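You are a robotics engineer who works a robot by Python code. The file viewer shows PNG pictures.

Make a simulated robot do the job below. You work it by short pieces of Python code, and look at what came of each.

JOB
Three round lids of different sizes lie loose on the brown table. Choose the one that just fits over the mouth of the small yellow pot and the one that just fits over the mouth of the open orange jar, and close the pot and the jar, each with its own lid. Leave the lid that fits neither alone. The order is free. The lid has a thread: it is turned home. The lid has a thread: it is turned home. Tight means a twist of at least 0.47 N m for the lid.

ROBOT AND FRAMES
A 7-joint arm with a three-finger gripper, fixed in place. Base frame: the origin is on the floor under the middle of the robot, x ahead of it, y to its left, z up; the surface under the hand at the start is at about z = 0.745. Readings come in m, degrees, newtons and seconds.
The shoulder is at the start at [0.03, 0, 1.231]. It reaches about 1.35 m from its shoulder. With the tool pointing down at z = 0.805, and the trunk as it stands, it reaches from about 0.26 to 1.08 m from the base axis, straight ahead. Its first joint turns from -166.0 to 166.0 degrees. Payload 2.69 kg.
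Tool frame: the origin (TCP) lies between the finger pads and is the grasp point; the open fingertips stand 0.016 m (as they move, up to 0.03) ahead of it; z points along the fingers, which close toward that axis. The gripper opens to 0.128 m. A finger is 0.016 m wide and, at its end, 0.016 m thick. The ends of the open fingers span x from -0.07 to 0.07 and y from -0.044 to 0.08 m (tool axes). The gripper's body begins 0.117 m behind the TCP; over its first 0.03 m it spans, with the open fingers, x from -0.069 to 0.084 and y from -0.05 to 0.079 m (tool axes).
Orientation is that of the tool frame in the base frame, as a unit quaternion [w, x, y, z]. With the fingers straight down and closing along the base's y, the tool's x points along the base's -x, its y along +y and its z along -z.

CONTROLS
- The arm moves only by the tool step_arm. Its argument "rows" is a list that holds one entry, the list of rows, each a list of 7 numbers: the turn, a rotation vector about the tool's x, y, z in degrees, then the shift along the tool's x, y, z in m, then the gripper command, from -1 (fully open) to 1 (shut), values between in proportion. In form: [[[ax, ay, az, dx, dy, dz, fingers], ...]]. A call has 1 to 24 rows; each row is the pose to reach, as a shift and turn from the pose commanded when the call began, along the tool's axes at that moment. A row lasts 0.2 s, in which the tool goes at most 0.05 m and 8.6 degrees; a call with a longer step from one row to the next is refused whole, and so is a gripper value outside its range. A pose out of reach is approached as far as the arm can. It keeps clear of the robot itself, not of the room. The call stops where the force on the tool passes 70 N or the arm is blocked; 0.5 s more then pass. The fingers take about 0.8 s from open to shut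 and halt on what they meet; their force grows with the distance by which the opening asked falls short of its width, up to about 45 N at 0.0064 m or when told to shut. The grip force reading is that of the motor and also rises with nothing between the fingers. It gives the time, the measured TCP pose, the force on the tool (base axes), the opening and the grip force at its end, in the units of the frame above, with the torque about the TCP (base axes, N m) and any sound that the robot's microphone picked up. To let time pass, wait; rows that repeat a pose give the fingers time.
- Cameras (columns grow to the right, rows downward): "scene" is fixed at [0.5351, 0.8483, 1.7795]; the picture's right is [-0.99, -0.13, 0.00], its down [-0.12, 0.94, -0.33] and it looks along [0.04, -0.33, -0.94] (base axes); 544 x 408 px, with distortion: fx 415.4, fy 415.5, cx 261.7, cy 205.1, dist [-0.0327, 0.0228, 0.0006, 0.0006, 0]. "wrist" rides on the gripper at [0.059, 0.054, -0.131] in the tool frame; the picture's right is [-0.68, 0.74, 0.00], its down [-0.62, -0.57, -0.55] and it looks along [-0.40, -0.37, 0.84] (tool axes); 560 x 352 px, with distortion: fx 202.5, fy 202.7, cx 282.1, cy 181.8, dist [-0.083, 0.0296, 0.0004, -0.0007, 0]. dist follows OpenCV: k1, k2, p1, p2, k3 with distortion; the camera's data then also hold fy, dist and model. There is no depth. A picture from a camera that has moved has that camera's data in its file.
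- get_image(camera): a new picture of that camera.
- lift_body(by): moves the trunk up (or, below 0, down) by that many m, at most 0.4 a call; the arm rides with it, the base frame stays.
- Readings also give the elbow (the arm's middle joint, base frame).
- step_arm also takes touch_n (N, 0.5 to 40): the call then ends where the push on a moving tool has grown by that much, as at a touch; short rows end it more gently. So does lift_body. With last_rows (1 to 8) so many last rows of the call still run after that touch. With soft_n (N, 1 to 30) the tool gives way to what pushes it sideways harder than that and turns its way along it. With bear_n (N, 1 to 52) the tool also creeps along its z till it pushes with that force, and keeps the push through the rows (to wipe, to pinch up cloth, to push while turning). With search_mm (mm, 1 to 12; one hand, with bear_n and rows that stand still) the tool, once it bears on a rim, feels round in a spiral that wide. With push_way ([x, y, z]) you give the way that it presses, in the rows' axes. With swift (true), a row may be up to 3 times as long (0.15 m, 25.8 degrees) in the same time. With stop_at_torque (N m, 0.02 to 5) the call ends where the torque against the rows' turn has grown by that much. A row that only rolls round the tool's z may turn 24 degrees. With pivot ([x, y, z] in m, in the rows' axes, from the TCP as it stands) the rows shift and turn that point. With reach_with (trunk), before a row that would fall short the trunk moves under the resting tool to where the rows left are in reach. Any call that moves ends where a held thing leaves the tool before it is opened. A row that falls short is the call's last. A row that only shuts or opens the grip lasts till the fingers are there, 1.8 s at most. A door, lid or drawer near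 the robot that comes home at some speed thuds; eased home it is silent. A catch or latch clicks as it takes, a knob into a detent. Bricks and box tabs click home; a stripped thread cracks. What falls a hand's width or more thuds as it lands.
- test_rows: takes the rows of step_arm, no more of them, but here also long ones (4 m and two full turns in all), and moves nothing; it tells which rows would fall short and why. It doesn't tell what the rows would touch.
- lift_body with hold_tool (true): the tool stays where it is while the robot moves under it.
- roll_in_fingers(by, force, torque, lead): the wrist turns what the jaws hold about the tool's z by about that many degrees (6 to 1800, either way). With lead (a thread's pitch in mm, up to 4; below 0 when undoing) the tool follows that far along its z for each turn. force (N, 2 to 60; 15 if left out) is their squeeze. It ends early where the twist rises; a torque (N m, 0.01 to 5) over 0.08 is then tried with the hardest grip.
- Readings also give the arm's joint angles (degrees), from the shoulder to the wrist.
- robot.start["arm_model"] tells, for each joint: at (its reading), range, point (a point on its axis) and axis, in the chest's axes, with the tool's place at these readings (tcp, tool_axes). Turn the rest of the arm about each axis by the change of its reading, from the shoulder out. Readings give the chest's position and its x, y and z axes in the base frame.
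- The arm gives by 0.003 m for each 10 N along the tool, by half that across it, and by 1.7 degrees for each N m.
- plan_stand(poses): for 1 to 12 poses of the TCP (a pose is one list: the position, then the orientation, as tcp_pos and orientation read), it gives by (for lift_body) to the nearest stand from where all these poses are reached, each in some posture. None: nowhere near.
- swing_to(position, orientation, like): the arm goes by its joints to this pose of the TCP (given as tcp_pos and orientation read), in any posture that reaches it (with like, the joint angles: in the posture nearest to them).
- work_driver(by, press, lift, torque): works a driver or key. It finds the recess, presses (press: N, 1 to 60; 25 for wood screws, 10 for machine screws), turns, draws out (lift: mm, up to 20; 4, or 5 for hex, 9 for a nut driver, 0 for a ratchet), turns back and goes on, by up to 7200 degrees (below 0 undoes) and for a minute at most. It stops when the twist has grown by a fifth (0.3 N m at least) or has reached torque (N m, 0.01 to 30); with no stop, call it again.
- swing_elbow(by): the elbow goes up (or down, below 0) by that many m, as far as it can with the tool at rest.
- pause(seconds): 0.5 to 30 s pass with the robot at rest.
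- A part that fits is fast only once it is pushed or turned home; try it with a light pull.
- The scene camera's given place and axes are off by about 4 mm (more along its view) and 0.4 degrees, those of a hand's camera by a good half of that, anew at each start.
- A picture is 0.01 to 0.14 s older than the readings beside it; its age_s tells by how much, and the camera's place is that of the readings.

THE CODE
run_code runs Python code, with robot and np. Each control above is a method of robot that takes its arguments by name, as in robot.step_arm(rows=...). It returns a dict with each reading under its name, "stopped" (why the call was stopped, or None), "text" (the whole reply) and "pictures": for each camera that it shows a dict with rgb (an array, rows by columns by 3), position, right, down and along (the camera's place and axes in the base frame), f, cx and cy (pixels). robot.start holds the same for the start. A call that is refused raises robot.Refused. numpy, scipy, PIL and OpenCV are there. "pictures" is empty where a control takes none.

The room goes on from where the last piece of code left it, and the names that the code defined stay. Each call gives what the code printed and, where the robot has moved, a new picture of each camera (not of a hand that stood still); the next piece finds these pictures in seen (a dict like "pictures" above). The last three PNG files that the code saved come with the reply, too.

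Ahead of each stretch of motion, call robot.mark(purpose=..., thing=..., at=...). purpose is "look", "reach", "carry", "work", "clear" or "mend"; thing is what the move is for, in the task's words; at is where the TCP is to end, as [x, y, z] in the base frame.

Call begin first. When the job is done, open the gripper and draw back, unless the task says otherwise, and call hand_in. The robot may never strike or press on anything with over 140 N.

Request:
begin()

```text
The code runs in /workdir/runs/start0.
time_s: 0.0
tcp_pos: [0.6948, 0.4076, 1.0367]
orientation: [0.0, 0.001, 1.0, 0.001]
force: [0.7, -0.3, 0.4]
torque: [-0.02, 0.0, 0.01]
gripper_width: 0.1281
grasp_force: 0.1
joint angles: [-31.5, 25.3, 26.9, 78.3, 0.0, 49.5, 31.5]
elbow: [0.3401, 0.1884, 1.6105]
trunk travel left (down, up): [-0.178, 0.172]
chest position: [0.0001, 0.0001, 1.2299]
chest axes: [[1.0, -0.0004, -0.0001], [0.0004, 1.0, -0.0001], [0.0001, 0.0001, 1.0]]
at 0 s; pictures: scene, wrist
```

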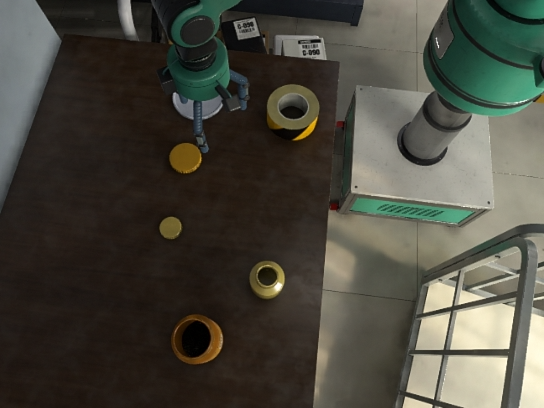

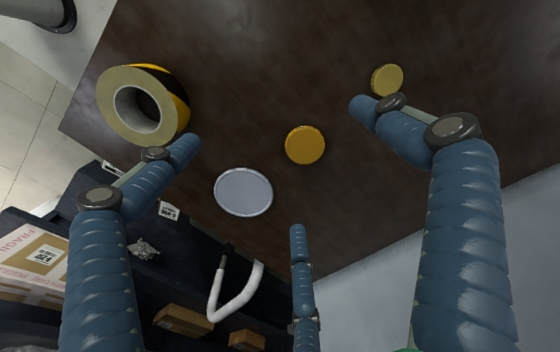

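```python
import cv2, numpy as np
from PIL import Image
s=robot.start
for k,v in s.items():
    if k!='pictures': print(k, v)
for k,p in s['pictures'].items():
    print(k, {a:b for a,b in p.items() if a!='rgb'})
sc=s['pictures']['scene']; wr=s['pictures']['wrist']
def up(p,name,box=None,k=3,gamma=1.0):
    im=p['rgb']
    if box: im=im[box[1]:box[3],box[0]:box[2]]
    im=cv2.resize(im,None,fx=k,fy=k,interpolation=cv2.INTER_CUBIC)
    if gamma!=1: im=(255*(im/255.)**gamma).astype(np.uint8)
    Image.fromarray(im).save(name)
up(sc,'a.png',(140,50,340,380),4,0.8)
up(wr,'b.png',None,3,0.8)
```

```text
stopped None
text time_s: 0.0
tcp_pos: [0.6948, 0.4076, 1.0367]
orientation: [0.0, 0.001, 1.0, 0.001]
force: [0.7, -0.3, 0.4]
torque: [-0.02, 0.0, 0.01]
gripper_width: 0.1281
grasp_force: 0.1
joint angles: [-31.5, 25.3, 26.9, 78.3, 0.0, 49.5, 31.5]
elbow: [0.3401, 0.1884, 1.6105]
trunk travel left (down, up): [-0.178, 0.172]
chest position: [0.0001, 0.0001, 1.2299]
chest axes: [[1.0, -0.0004, -0.0001], [0.0004, 1.0, -0.0001], [0.0001, 0.0001, 1.0]]
time_s 0.0
tcp_pos [0.6948, 0.4076, 1.0367]
orientation [0.0, 0.001, 1.0, 0.001]
force [0.7, -0.3, 0.4]
torque [-0.02, 0.0, 0.01]
gripper_width 0.1281
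grasp_force 0.1
joint angles [-31.5, 25.3, 26.9, 78.3, 0.0, 49.5, 31.5]
elbow [0.3401, 0.1884, 1.6105]
trunk travel left (down, up) [-0.178, 0.172]
chest position [0.0001, 0.0001, 1.2299]
chest axes [[1.0, -0.0004, -0.0001], [0.0004, 1.0, -0.0001], [0.0001, 0.0001, 1.0]]
arm_model {'at': [-31.53, 25.32, 26.88, 78.28, 0.0, 49.53, 31.55], 'range': [[-164.0, 164.0], [-84.0, 118.0], [-26.0, 95.0], [2.0, 147.0], [-164.0, 164.0], [-115.0, 115.0], [-172.0, 172.0]], 'point': [[0.0299, -0.0001, -0.1777], [0.0299, -0.0001, 0.0003], [0.1303, 0.0615, 0.2494], [0.3394, 0.1898, 0.3828], [0.4699, 0.2698, 0.3114], [0.6943, 0.4075, 0.0868], [0.6943, 0.4075, 0.0168]], 'axis': [[0.0001, 0.0001, -1.0], [-0.5229, 0.8524, 0.0], [-0.5229, 0.8524, 0.0], [-0.5229, 0.8524, 0.0], [0.6484, 0.3978, -0.649], [-0.523, 0.8524, 0.0], [0.0001, 0.0, -1.0]], 'slides': [False, False, False, False, False, False, False], 'tcp': [0.6943, 0.4075, -0.1932], 'tool_axes': [[-1.0, 0.0003, -0.0001], [0.0003, 1.0, 0.0], [0.0001, 0.0, -1.0]]}
scene {'position': array([0.5351, 0.8483, 1.7795]), 'right': array([-0.9917, -0.1288,  0.    ]), 'down': array([-0.1216,  0.9368, -0.3281]), 'along': array([ 0.0423, -0.3254, -0.9446]), 'f': 415.4, 'cx': 261.7, 'cy': 205.1, 'fy': 415.5, 'dist': array([-0.0327,  0.0228,  0.0006,  0.0006,  0.    ]), 'model': 'radial', 'age_s': 0.025}
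wrist {'position': array([0.6348, 0.4606, 1.1674]), 'right': array([ 0.6758,  0.7371, -0.0012]), 'down': array([ 0.6167, -0.5645,  0.5486]), 'along': array([ 0.4037, -0.3715, -0.8361]), 'f': 202.5, 'cx': 282.1, 'cy': 181.8, 'fy': 202.7, 'dist': array([-0.083 ,  0.0296,  0.0004, -0.0007,  0.    ]), 'model': 'radial', 'age_s': 0.02}
at 0 s; pictures: a.png, b.png
```

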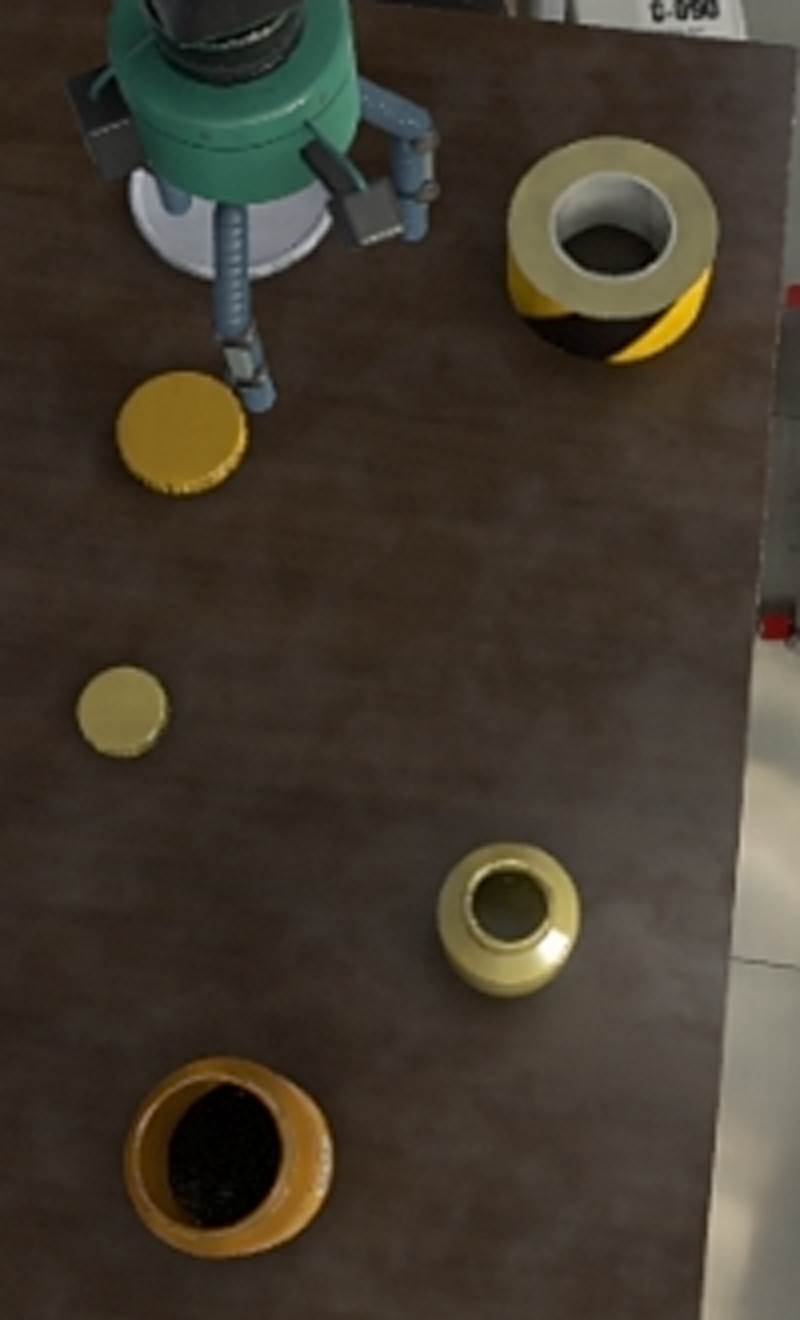

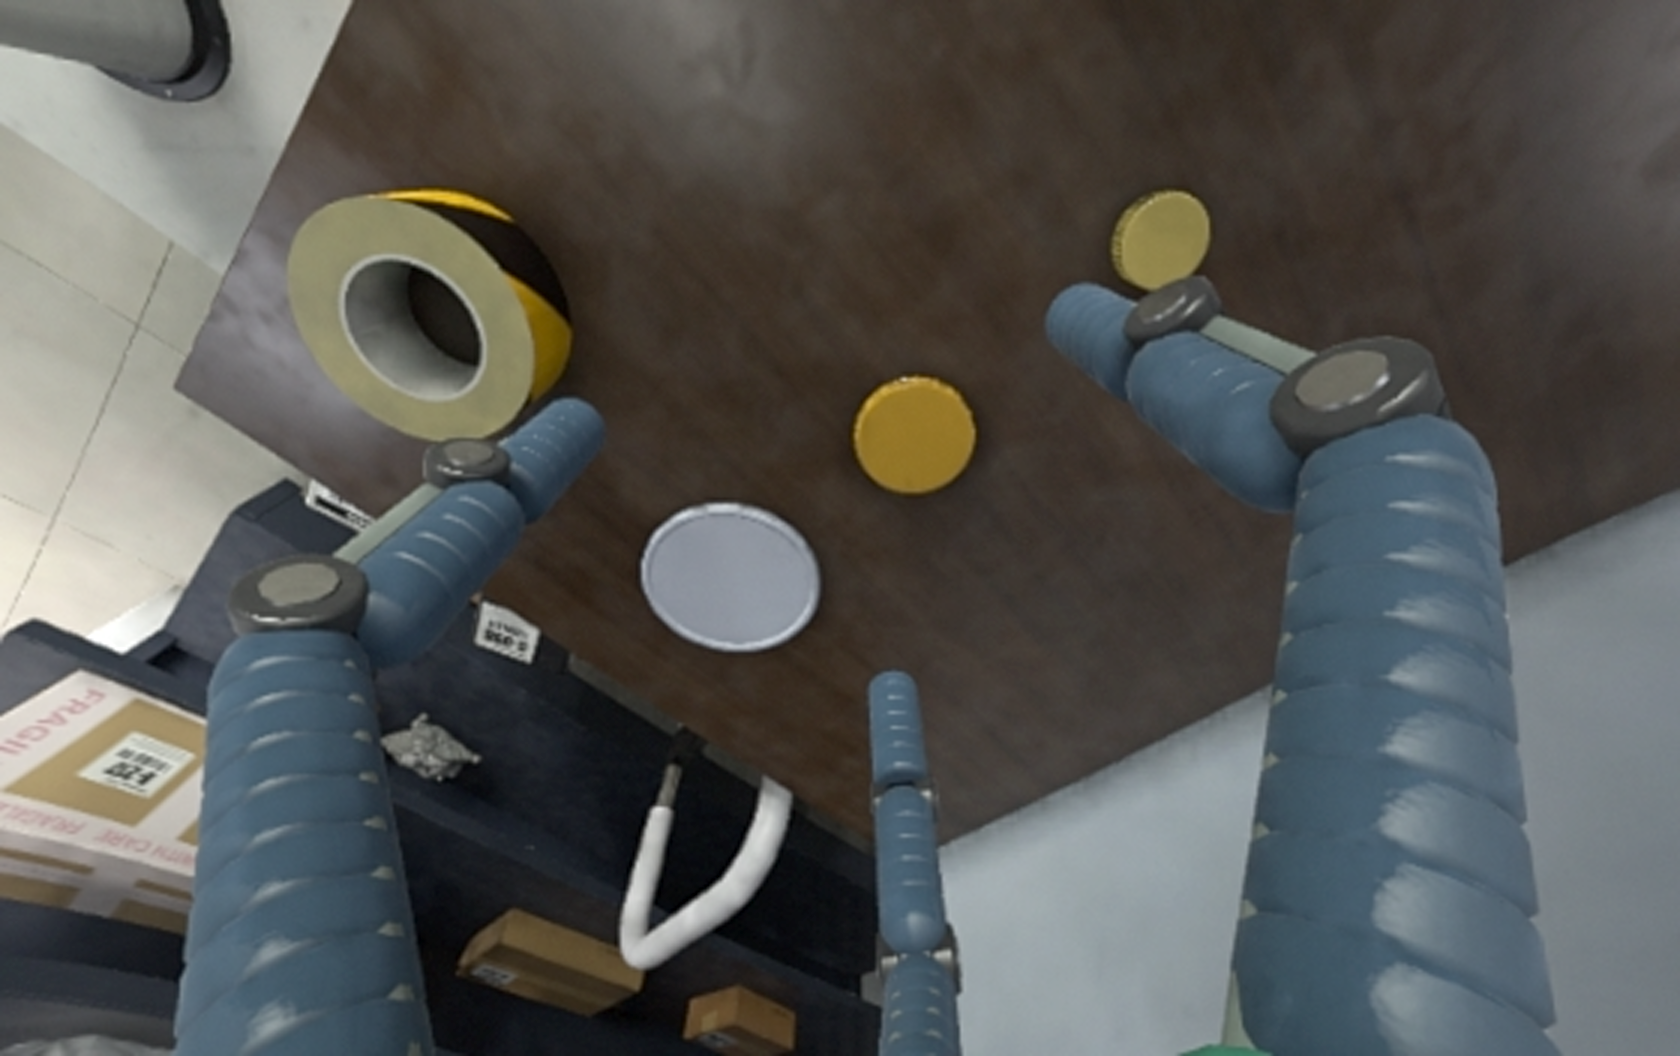

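```python
from scipy.spatial.transform import Rotation as Rot
from scipy.optimize import least_squares
def K(p): return np.array([[p['f'],0,p['cx']],[0,p['fy'],p['cy']],[0,0,1.]])
def RC(p): return np.array([p['right'],p['down'],p['along']])
def rays(p,uv):
    uv=np.array(uv,float).reshape(-1,1,2)
    n=cv2.undistortPointsIter(uv,K(p),np.array(p['dist'],float),None,None,(3,100,1e-9)).reshape(-1,2)
    d=np.c_[n,np.ones(len(n))]@RC(p)
    return d/np.linalg.norm(d,axis=1)[:,None]
def onz(p,uv,z):
    d=rays(p,uv); o=np.array(p['position'])
    return o+d*((z-o[2])/d[:,2])[:,None]
def proj(p,X):
    X=(np.array(X,float).reshape(-1,3)-p['position'])@RC(p).T
    return cv2.projectPoints(X,np.zeros(3),np.zeros(3),K(p),np.array(p['dist'],float))[0].reshape(-1,2)
def tri(obs):
    A=np.zeros((3,3));b=np.zeros(3)
    for p,uv in obs:
        d=rays(p,uv)[0];M=np.eye(3)-np.outer(d,d);A+=M;b+=M@p['position']
    X=np.linalg.solve(A,b)
    return X,[proj(p,X)[0]-uv for p,uv in obs]
def un(x,y,x0,y0,k): return np.array([x0+(x+.5)/k-.5,y0+(y+.5)/k-.5])
np.set_printoptions(precision=4,suppress=True,linewidth=160)
try:
  print(tri([(sc,un(181,428,140,50,4)),(wr,un(914,438,0,0,3))]))
  print(tri([(sc,un(121,709,140,50,4)),(wr,un(1165,241,0,0,3))]))
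except Exception as e: print(e)
ims=[robot.get_image(camera='scene') for i in range(8)]
print(ims[0].keys())
A=np.mean([i['pictures']['scene']['rgb'].astype(float) for i in ims],axis=0)
print(np.std([i['pictures']['scene']['rgb'].astype(float) for i in ims],axis=0).mean())
sc0=dict(sc); sc0['rgb']=A.round().astype(np.uint8)
up(sc0,'a.png',(160,300,240,380),12,0.7)
up(sc0,'b.png',(235,250,300,315),14,0.7)
up(sc0,'c.png',(150,80,240,250),7,0.7)
```

```text
(array([0.8142, 0.3683, 0.7179]), [array([0.6959, 0.5634]), array([0.2426, 1.0521])])
(array([0.8072, 0.5826, 0.7442]), [array([1.0421, 0.4671]), array([0.5588, 1.4873])])
dict_keys(['stopped', 'text', 'taken', 'pictures'])
0.6897619090085834
at 0 s; pictures: a.png, b.png, c.png
```

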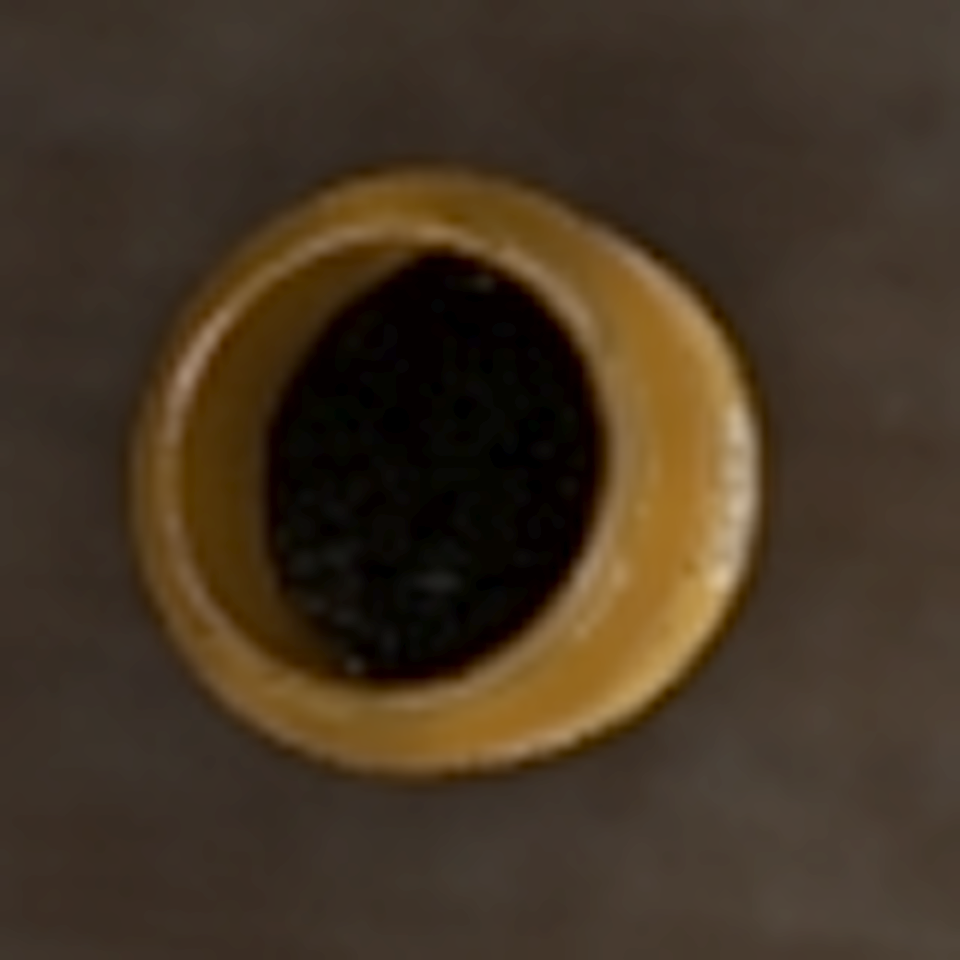

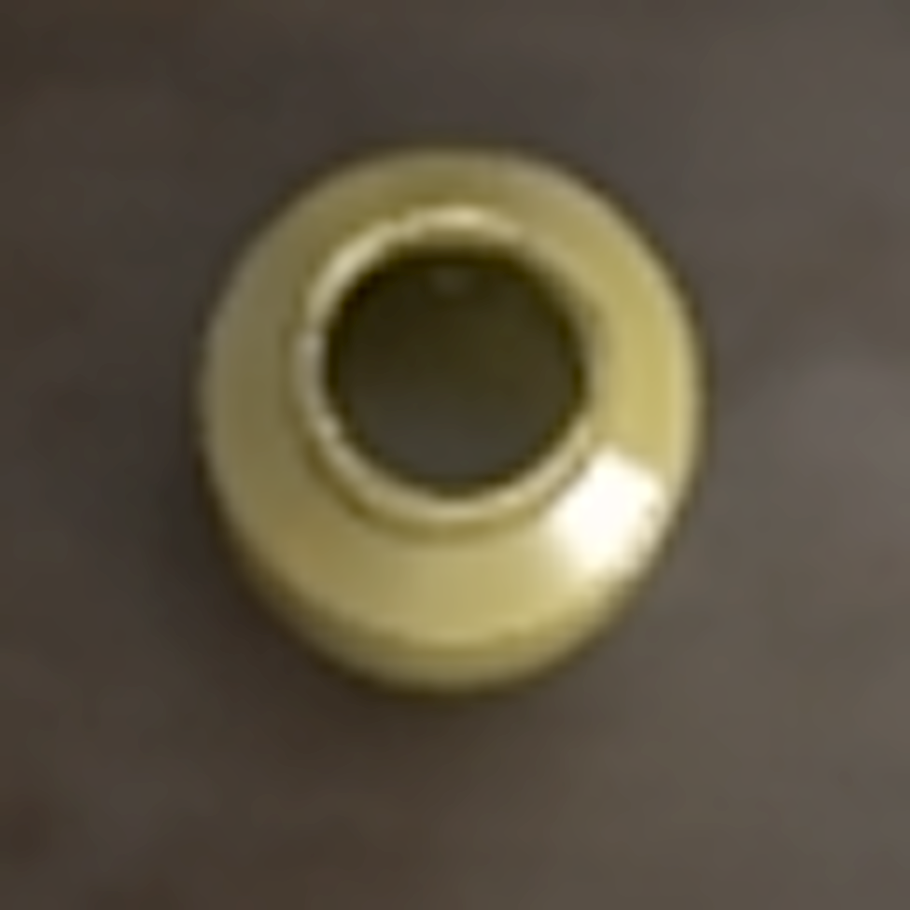

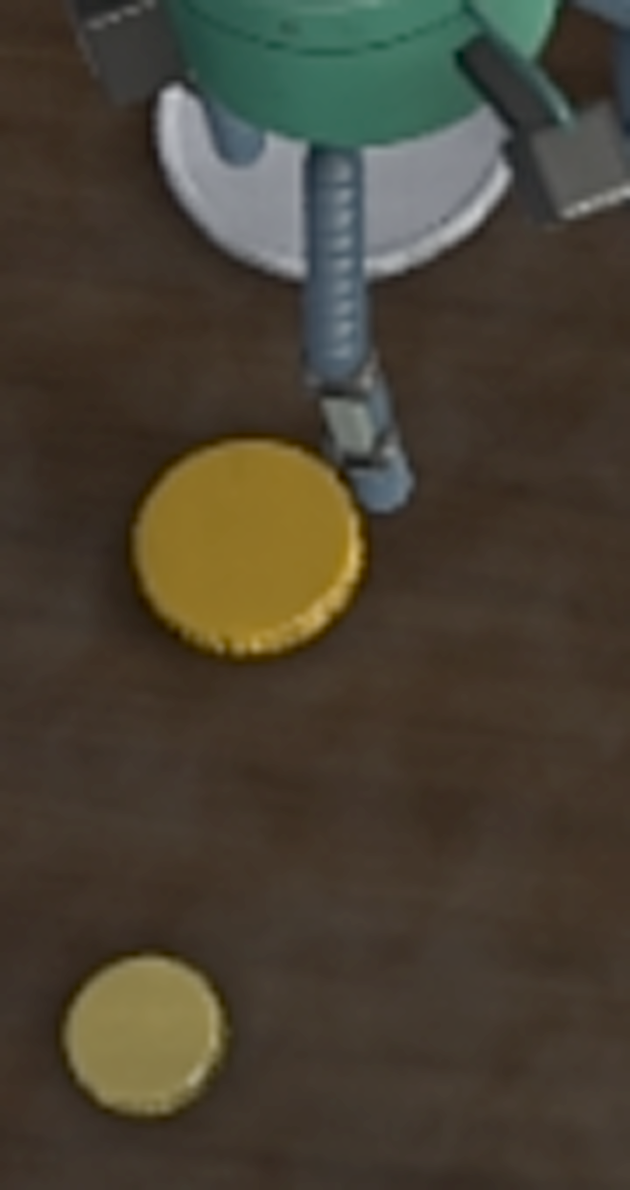

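```python
from scipy.ndimage import map_coordinates, gaussian_filter1d
def avg(cam,n=6):
    ims=[robot.get_image(camera=cam)['pictures'][cam] for i in range(n)]
    p=dict(ims[-1]); p['rgbf']=np.mean([i['rgb'].astype(float) for i in ims],axis=0); p['rgb']=p['rgbf'].round().astype(np.uint8); return p
sc0=avg('scene'); wr0=avg('wrist')
def blob_contour(p,seed,chan,thr,k=4):
    im=chan(p['rgbf']).astype(np.float32)
    big=cv2.resize(im,None,fx=k,fy=k,interpolation=cv2.INTER_CUBIC)
    m=(big>thr).astype(np.uint8)
    n,l=cv2.connectedComponents(m)
    m=(l==l[int(seed[1]*k),int(seed[0]*k)]).astype(np.uint8)
    c=max(cv2.findContours(m,cv2.RETR_EXTERNAL,cv2.CHAIN_APPROX_NONE)[0],key=len)[:,0,:].astype(float)
    return (c+.5)/k-.5
def circ(P):
    A=np.c_[2*P[:,0],2*P[:,1],np.ones(len(P))]; x=np.linalg.lstsq(A,(P[:,:2]**2).sum(1),rcond=None)[0]
    r=np.sqrt(x[2]+x[0]**2+x[1]**2); return np.array([x[0],x[1],2*r,np.std(np.linalg.norm(P[:,:2]-x[:2],axis=1))])
lum=lambda a:a@[.3,.59,.11]
for nm,p,seed,thr in [('mid sc',sc0,(184,158),66),('small sc',sc0,(170,227),72),('mid wr',wr0,(304,145),68),('small wr',wr0,(387,78),75),('big wr',wr0,(243,192),80)]:
    c=blob_contour(p,seed,lum,thr)
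    print(nm,len(c),circ(onz(p,c,0.753)))
for z in (0.80,0.83,0.86,0.89,0.92,0.95):
    J=onz(sc0,[un(x,y,160,300,12) for x,y in [(155,470),(635,470),(395,218),(390,715)]],z)
    P=onz(sc0,[un(x,y,235,250,14) for x,y in [(298,365),(615,365),(455,208),(455,525)]],z)
    print(z,circ(J),circ(P))
print('jar base',onz(sc0,[un(763,470,160,300,12)],0.745),'pot base',onz(sc0,[un(450,694,235,250,14)],0.745))
```

```text
mid sc 363 [0.8056 0.3847 0.0874 0.0013]
small sc 248 [0.8069 0.5845 0.056  0.0007]
mid wr 442 [0.7972 0.3771 0.0886 0.0008]
small wr 397 [0.799  0.5789 0.0576 0.0012]
big wr 619 [0.7947 0.1778 0.1532 0.0011]
0.8 [0.6929 0.8456 0.0899 0.0002] [0.5436 0.6838 0.0534 0.    ]
0.83 [0.6881 0.8457 0.0871 0.0002] [0.5433 0.6888 0.0518 0.    ]
0.86 [0.6833 0.8457 0.0844 0.0002] [0.5431 0.6939 0.0502 0.    ]
0.89 [0.6784 0.8458 0.0816 0.0002] [0.5428 0.6989 0.0485 0.    ]
0.92 [0.6736 0.8459 0.0788 0.0002] [0.5425 0.704  0.0469 0.    ]
0.95 [0.6688 0.846  0.0761 0.0002] [0.5423 0.709  0.0453 0.    ]
jar base [[0.6292 0.8372 0.745 ]] pot base [[0.538  0.7318 0.745 ]]
at 0 s; pictures: none, as the robot has not moved
```

```python
R0=np.diag([-1.,1,-1])
def Ry(psi): return Rot.from_euler('z',psi,degrees=True).as_matrix()@R0
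def q2R(q): return Rot.from_quat([q[1],q[2],q[3],q[0]]).as_matrix()
Rs=q2R(s['orientation']); ps=np.array(s['tcp_pos'])
cam_t=Rs.T@(wr['position']-ps); cam_R=RC(wr)@Rs
print(cam_t,cam_R)
def vcam(p,R):
    c=dict(wr); M=cam_R@R.T; c.update(position=np.array(p)+R@cam_t,right=M[0],down=M[1],along=M[2]); return c
def ring(x,y,z,r,n=60):
    a=np.linspace(0,2*np.pi,n,endpoint=False); return np.c_[x+r*np.cos(a),y+r*np.sin(a),np.full(n,z)]
tiles=[]
for z in (0.97,0.90):
  row=[]
  for psi in (150,170,185):
    c=vcam([0.80,0.58,z],Ry(psi)); im=wr['rgb'].copy()
    for rg in [ring(.672,.843,.91,.04),ring(.672,.843,.745,.05),ring(.538,.69,.85,.025),ring(.538,.69,.745,.04),ring(.8,.58,.755,.028)]:
        cv2.polylines(im,[proj(c,rg).round().astype(np.int32)],True,(255,0,0),1)
    row.append(im)
  tiles.append(np.hstack(row))
Image.fromarray(np.vstack(tiles)).save('a.png')
def gcmd(w): return float(np.clip(1-2*w/0.128,-1,1))
def prof(n,ramp=3):
    v=np.array([min(1,(i+.5)/ramp,(n-i-.5)/ramp) for i in range(n)]); return np.cumsum(v)/v.sum()
def mkrows(p0,Rc,poses):
    rows=[];prev=np.zeros(3)
    for p,R,g in poses:
        rv=Rot.from_matrix(Rc.T@R).as_rotvec(degrees=True); a=np.linalg.norm(rv)
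        if a>1e-6:
            alt=rv-360*rv/a
            if np.linalg.norm(alt-prev)<np.linalg.norm(rv-prev): rv=alt
        prev=rv
        rows.append([*map(float,rv),*map(float,Rc.T@(np.array(p)-p0)),float(g)])
    return [rows]
tgt=np.array([0.80,0.58,0.93])
rows=mkrows(ps,R0,[(ps+(tgt-ps)*u,Ry(178*u),-1+(gcmd(0.09)+1)*u) for u in prof(24,3)])
print(robot.test_rows(rows=rows)['text'])
```

```text
[ 0.0601  0.0531 -0.1306] [[-0.6743  0.7384  0.0027]
 [-0.6178 -0.5622 -0.5497]
 [-0.4044 -0.3724  0.8354]]
every row is in reach
at 0 s; pictures: scene, wrist, a.png
```

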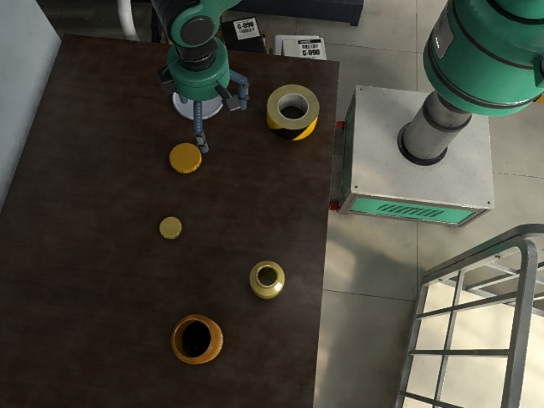

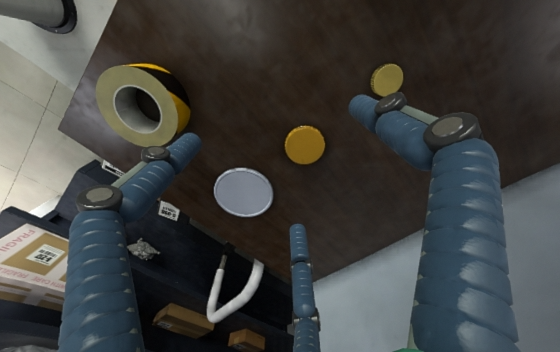

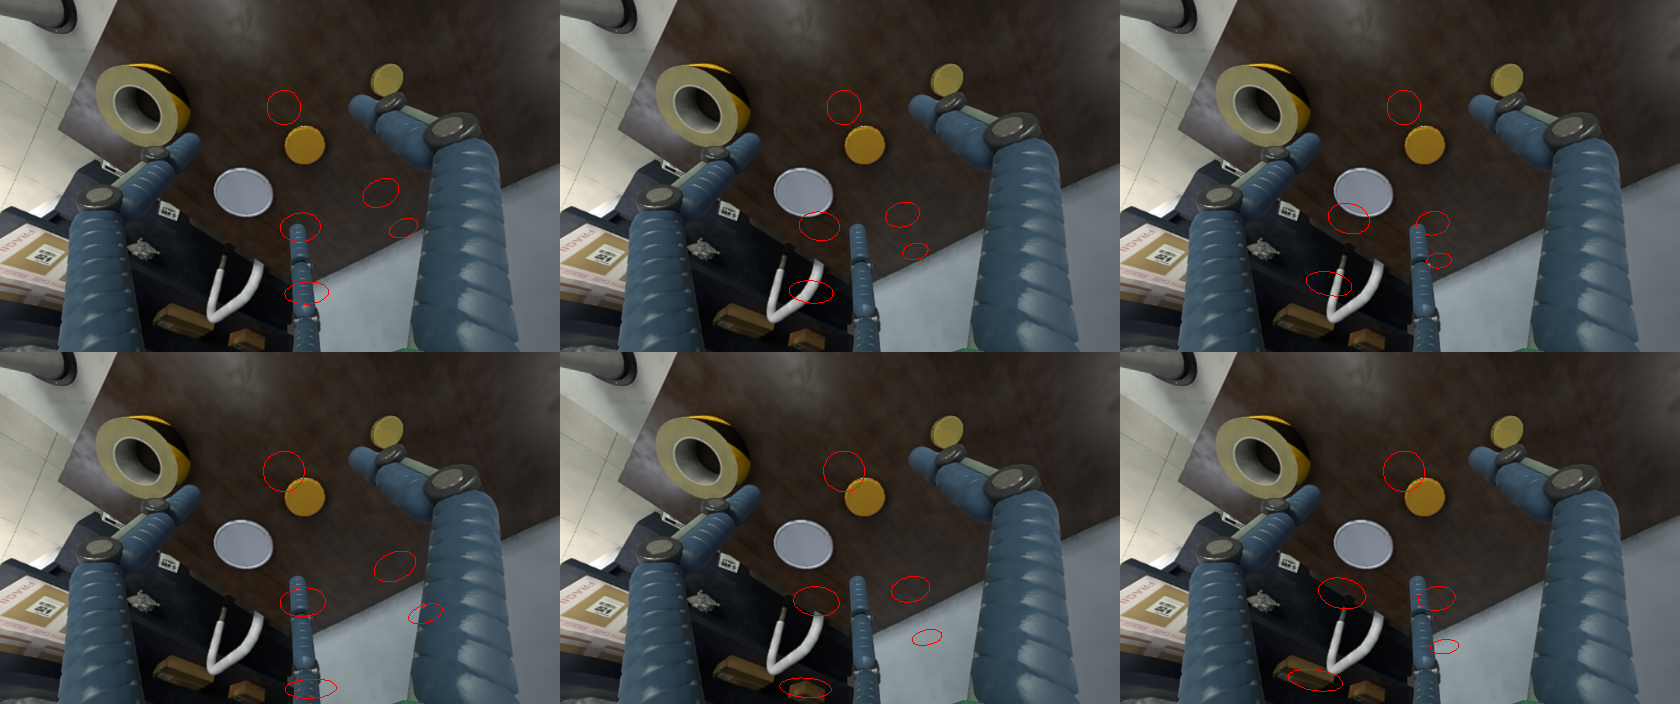

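```python
log=[]
def show(r):
    log.append(r); print(r['text'])
robot.mark(purpose='reach',thing='small lid for the yellow pot',at=[0.80,0.58,0.775])
tgt=np.array([0.80,0.58,0.93])
rows=mkrows(ps,R0,[(ps+(tgt-ps)*u,Ry(172*u),-1+(gcmd(0.09)+1)*u) for u in prof(24,3)])
r=robot.step_arm(rows=rows); show(r)
sc1=avg('scene'); wr1=avg('wrist'); r1=r
up(wr1,'a.png',None,3,0.8)
```

```text
time_s: 5.3
tcp_pos: [0.7995, 0.5802, 0.9306]
orientation: [0.0, 0.997, -0.072, 0.002]
force: [0.3, -0.1, 0.0]
torque: [-0.03, 0.0, 0.0]
gripper_width: 0.0899
grasp_force: 0.0
joint angles: [-37.1, 55.1, 16.9, 48.6, -0.3, 59.3, -134.6]
elbow: [0.4319, 0.3013, 1.4323]
joints allow a turn about the tool's z of: [300.0, -30.0]
trunk travel left (down, up): [-0.178, 0.172]
chest position: [0.0001, 0.0002, 1.2299]
chest axes: [[1.0, -0.0004, -0.0001], [0.0004, 1.0, -0.0001], [0.0001, 0.0001, 1.0]]
at 5 s; pictures: scene, wrist, a.png
```

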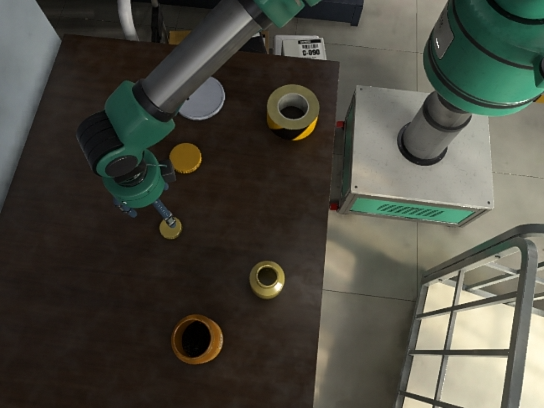

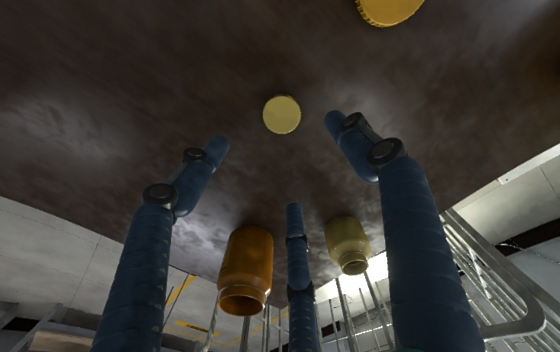

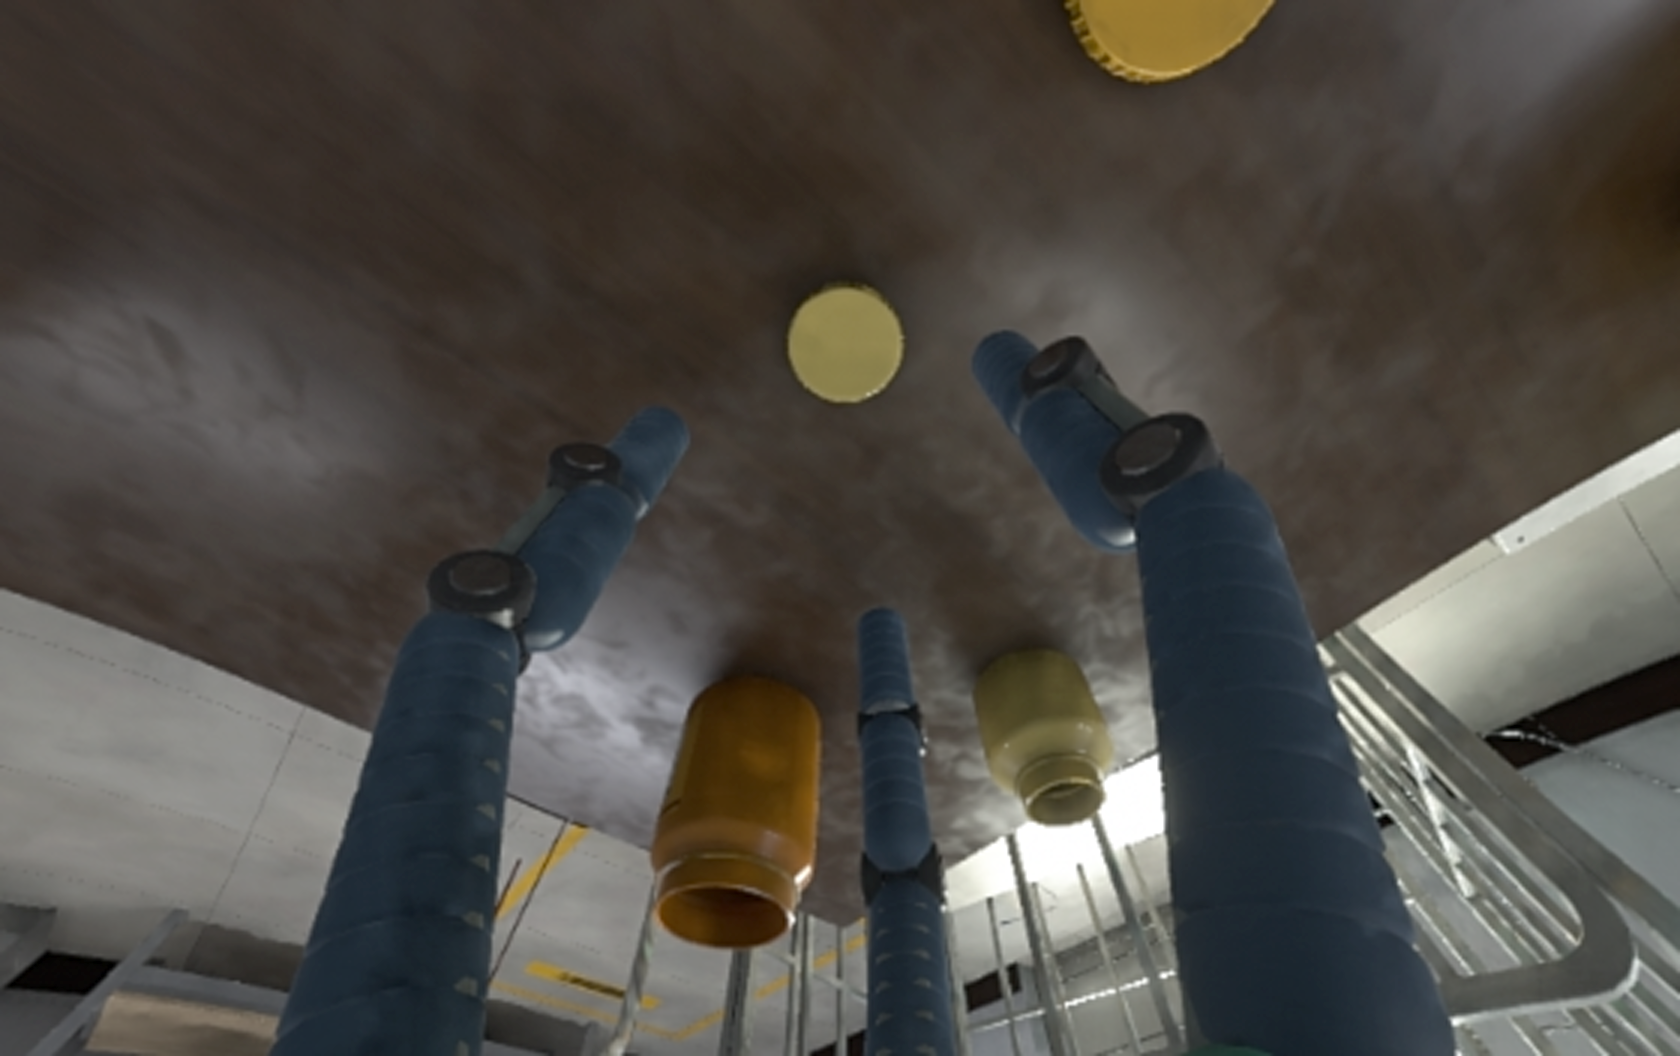

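```python
up(wr1,'a.png',(205,205,385,325),9,0.65)
def crop(p,box,k,gamma=0.7):
    im=p['rgb'][box[1]:box[3],box[0]:box[2]]
    im=cv2.resize(im,None,fx=k,fy=k,interpolation=cv2.INTER_CUBIC)
    return (255*(im/255.)**gamma).astype(np.uint8)
Image.fromarray(np.hstack([crop(wr1,(252,85,312,145),10),crop(wr0,(357,50,417,110),10),crop(wr0,(275,115,335,175),10)])).save('b.png')
Image.fromarray(np.vstack([np.hstack([crop(wr0,(165,120,215,170),10),crop(wr0,(340,85,390,135),10),crop(wr0,(275,215,325,265),10)]),
 np.hstack([crop(wr1,(190,125,240,175),10,.55),crop(wr1,(315,100,365,150),10,.55),crop(wr1,(270,195,320,245),10,.55)])])).save('c.png')
print({a:b for a,b in wr1.items() if not a.startswith('rgb')})
```

```text
{'position': array([0.8508, 0.5178, 1.0609]), 'right': array([-0.7747, -0.6324, -0.0007]), 'down': array([-0.5303,  0.649 ,  0.5456]), 'along': array([-0.3446,  0.423 , -0.8381]), 'f': 202.5, 'cx': 282.1, 'cy': 181.8, 'fy': 202.7, 'dist': array([-0.083 ,  0.0296,  0.0004, -0.0007,  0.    ]), 'model': 'radial', 'age_s': 0.032}
at 5 s; pictures: a.png, b.png, c.png
```

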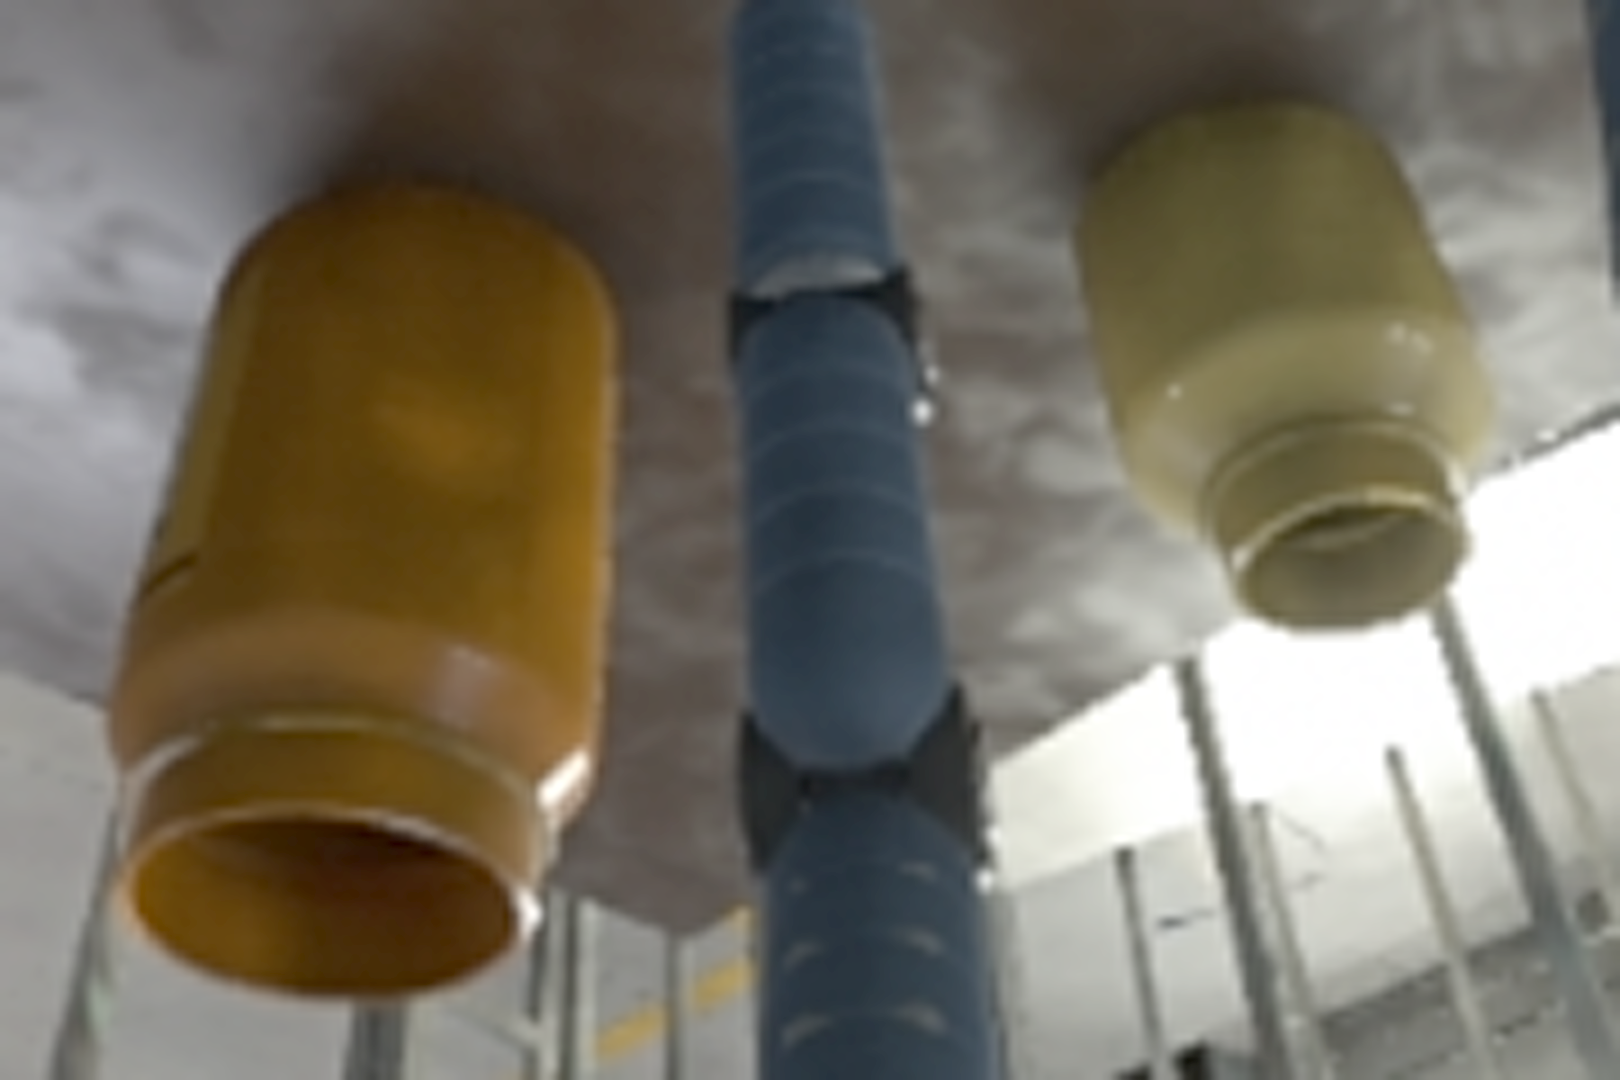

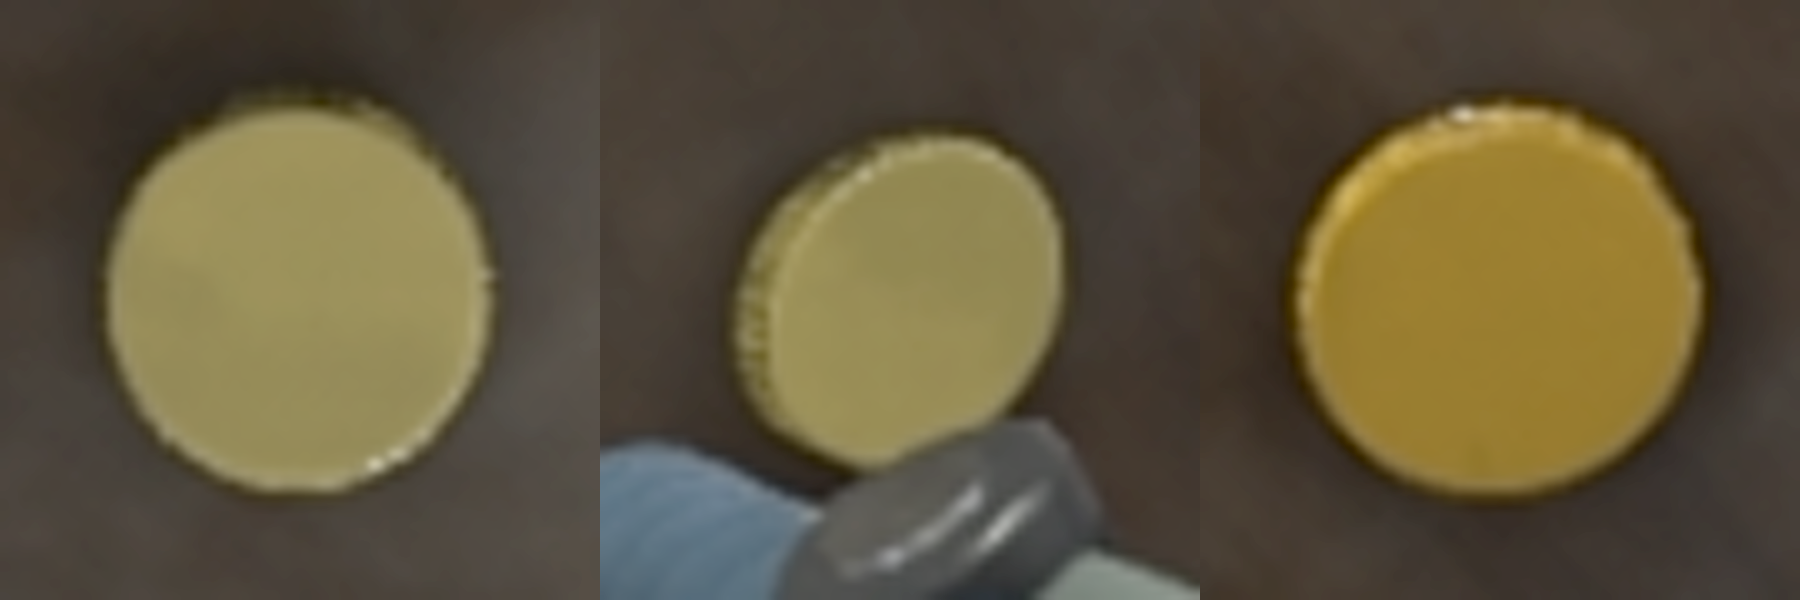

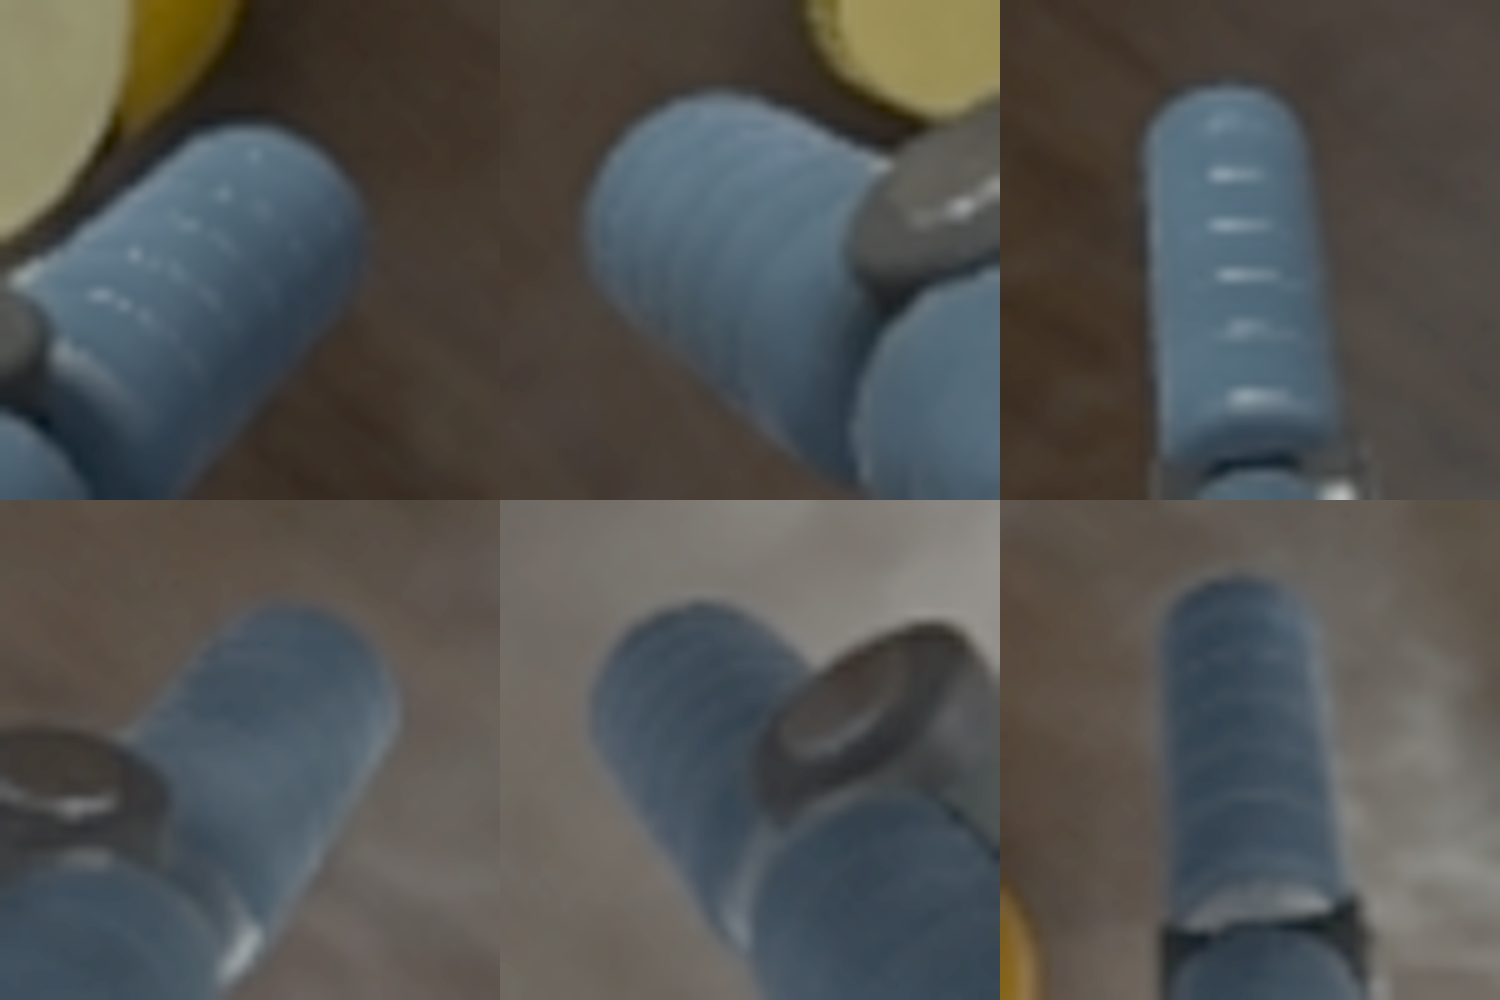

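```python
tc=vcam([0,0,0],np.eye(3))
tips={0.1281:[un(250,238,165,120,10),un(220,228,340,85,10),un(225,165,275,215,10)],
      0.0899:[un(295,205,190,125,10),un(203,213,315,100,10),un(238,155,270,195,10)]}
ang=np.radians([-30,90,210])
def tipX(rr,z): return np.c_[rr*np.cos(ang),rr*np.sin(ang),np.full(3,z)]
for w,uv in tips.items():
    f=least_squares(lambda x:(proj(tc,tipX(*x))-uv).ravel(),[w/2+.008,0.01]); print(w,f.x,f.fun)
    f=least_squares(lambda x:(proj(tc,tipX(w/2+.008,x[0]))-uv).ravel(),[0.01]); print(w,f.x,f.fun)
def U(pts,x0,y0,k): return np.array([un(x,y,x0,y0,k) for x,y in pts])
obs={'jar':[(sc0,U([(155,470),(635,470),(395,218),(390,715)],160,300,12)),
            (wr1,U([(115,885),(536,912),(350,1003),(310,803),(200,968),(470,978),(190,826),(450,835)],205,205,9))],
     'pot':[(sc0,U([(298,365),(615,365),(455,208),(455,525)],235,250,14)),
            (wr1,U([(1228,582),(1468,540),(1340,632),(1360,490),(1265,620),(1430,600),(1280,515),(1435,500)],205,205,9))],
     'small':[(wr1,U([(106,300),(493,295),(298,494),(298,108),(160,432),(436,432),(160,165)],252,85,10)),
              (wr0,U([(464,255),(345,135),(168,340),(245,183),(410,392),(205,440),(430,168)],357,50,10)),
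              (sc0,U([(63,1032),(145,953),(224,1030),(142,1106)],150,80,7))]}
def cres(p,uv,c):
    P=proj(p,ring(c[0],c[1],c[2],c[3]/2,720)); cen=P.mean(0); out=[]
    for u in uv:
        i=np.argmin(((P-u)**2).sum(1)); t=P[(i+1)%720]-P[i-1]; n=np.array([t[1],-t[0]]); n/=np.linalg.norm(n)
        if n@(P[i]-cen)<0:n=-n
        out.append(n@(u-P[i]))
    return np.array(out)
init={'jar':[.675,.845,.91,.08],'pot':[.54,.69,.86,.05],'small':[.8,.58,.757,.056]}
for k,o in obs.items():
    f=least_squares(lambda c:np.concatenate([cres(p,uv,c) for p,uv in o]),init[k],diff_step=1e-4); print(k,f.x,f.fun.round(1))
o=obs['small'][:2]
f=least_squares(lambda c:np.concatenate([cres(p,uv,c) for p,uv in o]),init['small'],diff_step=1e-4); print(f.x,f.fun.round(1))
```

```text
0.1281 [0.0726 0.0097] [ 2.566   0.3967  1.9003 -0.6008  2.4001  0.232 ]
0.1281 [0.0092] [3.0812 0.8676 1.4231 0.1431 2.3373 0.2156]
0.0899 [0.0533 0.0202] [ 1.9315  0.1232  1.849  -0.103   2.1212 -0.107 ]
0.0899 [0.0199] [ 2.3293  0.3928  1.4999  0.3479  2.0639 -0.22  ]
jar [0.6765 0.8452 0.8933 0.0801] [ 1.1 -0.3 -0.   0.4 -0.3  0.5  0.1  0.1 -0.6 -0.5 -1.  -0.1]
pot [0.5418 0.6892 0.8428 0.0496] [ 1.  -0.4 -0.4  1.1 -0.8  0.3 -0.  -0.1 -0.7  0.1 -0.5  0.2]
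small [0.8013 0.5809 0.754  0.0575] [-0.1  0.5  0.7 -0.5  0.2  0.3 -0.4 -0.9  0.2  0.1 -0.1 -1.2  0.5 -0.5  2.8 -0.  -2.   1. ]
[0.8006 0.5807 0.7535 0.0573] [ 0.4  0.2  0.6 -0.3  0.5  0.   0.2 -0.5 -0.1 -0.2 -0.5 -0.7  0.6 -0.4]
at 5 s; pictures: none, as the robot has not moved
```

```python
def ortho(p,z,x0=0.38,x1=1.25,y0=0.1,y1=1.05,res=0.001):
    xs=np.arange(x0,x1,res); ys=np.arange(y0,y1,res); X,Y=np.meshgrid(xs,ys)
    P=np.c_[X.ravel(),Y.ravel(),np.full(X.size,z)]
    C=(P-p['position'])@RC(p).T
    xn=C[:,0]/C[:,2]; yn=C[:,1]/C[:,2]; r2=xn**2+yn**2; k1,k2,p1,p2,_=p['dist']
    d=1+k1*r2+k2*r2*r2
    u=p['f']*(xn*d+2*p1*xn*yn+p2*(r2+2*xn*xn))+p['cx']; v=p['fy']*(yn*d+p1*(r2+2*yn*yn)+2*p2*xn*yn)+p['cy']
    u[C[:,2]<0.02]=-100
    return cv2.remap(p['rgbf'].astype(np.float32),u.reshape(X.shape).astype(np.float32),v.reshape(X.shape).astype(np.float32),cv2.INTER_CUBIC)
def hp(o):
    g=np.log(np.maximum(o.mean(2),0)+5); return cv2.GaussianBlur(g,(0,0),1.5)-cv2.GaussianBlur(g,(0,0),7)
O=[ortho(p,0.745) for p in (sc0,wr0,wr1)]
Image.fromarray(np.hstack([np.clip(128+hp(o)*1800,0,255).astype(np.uint8) for o in O])).resize((1958,712)).save('a.png')
```

```text
at 5 s; pictures: a.png
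```

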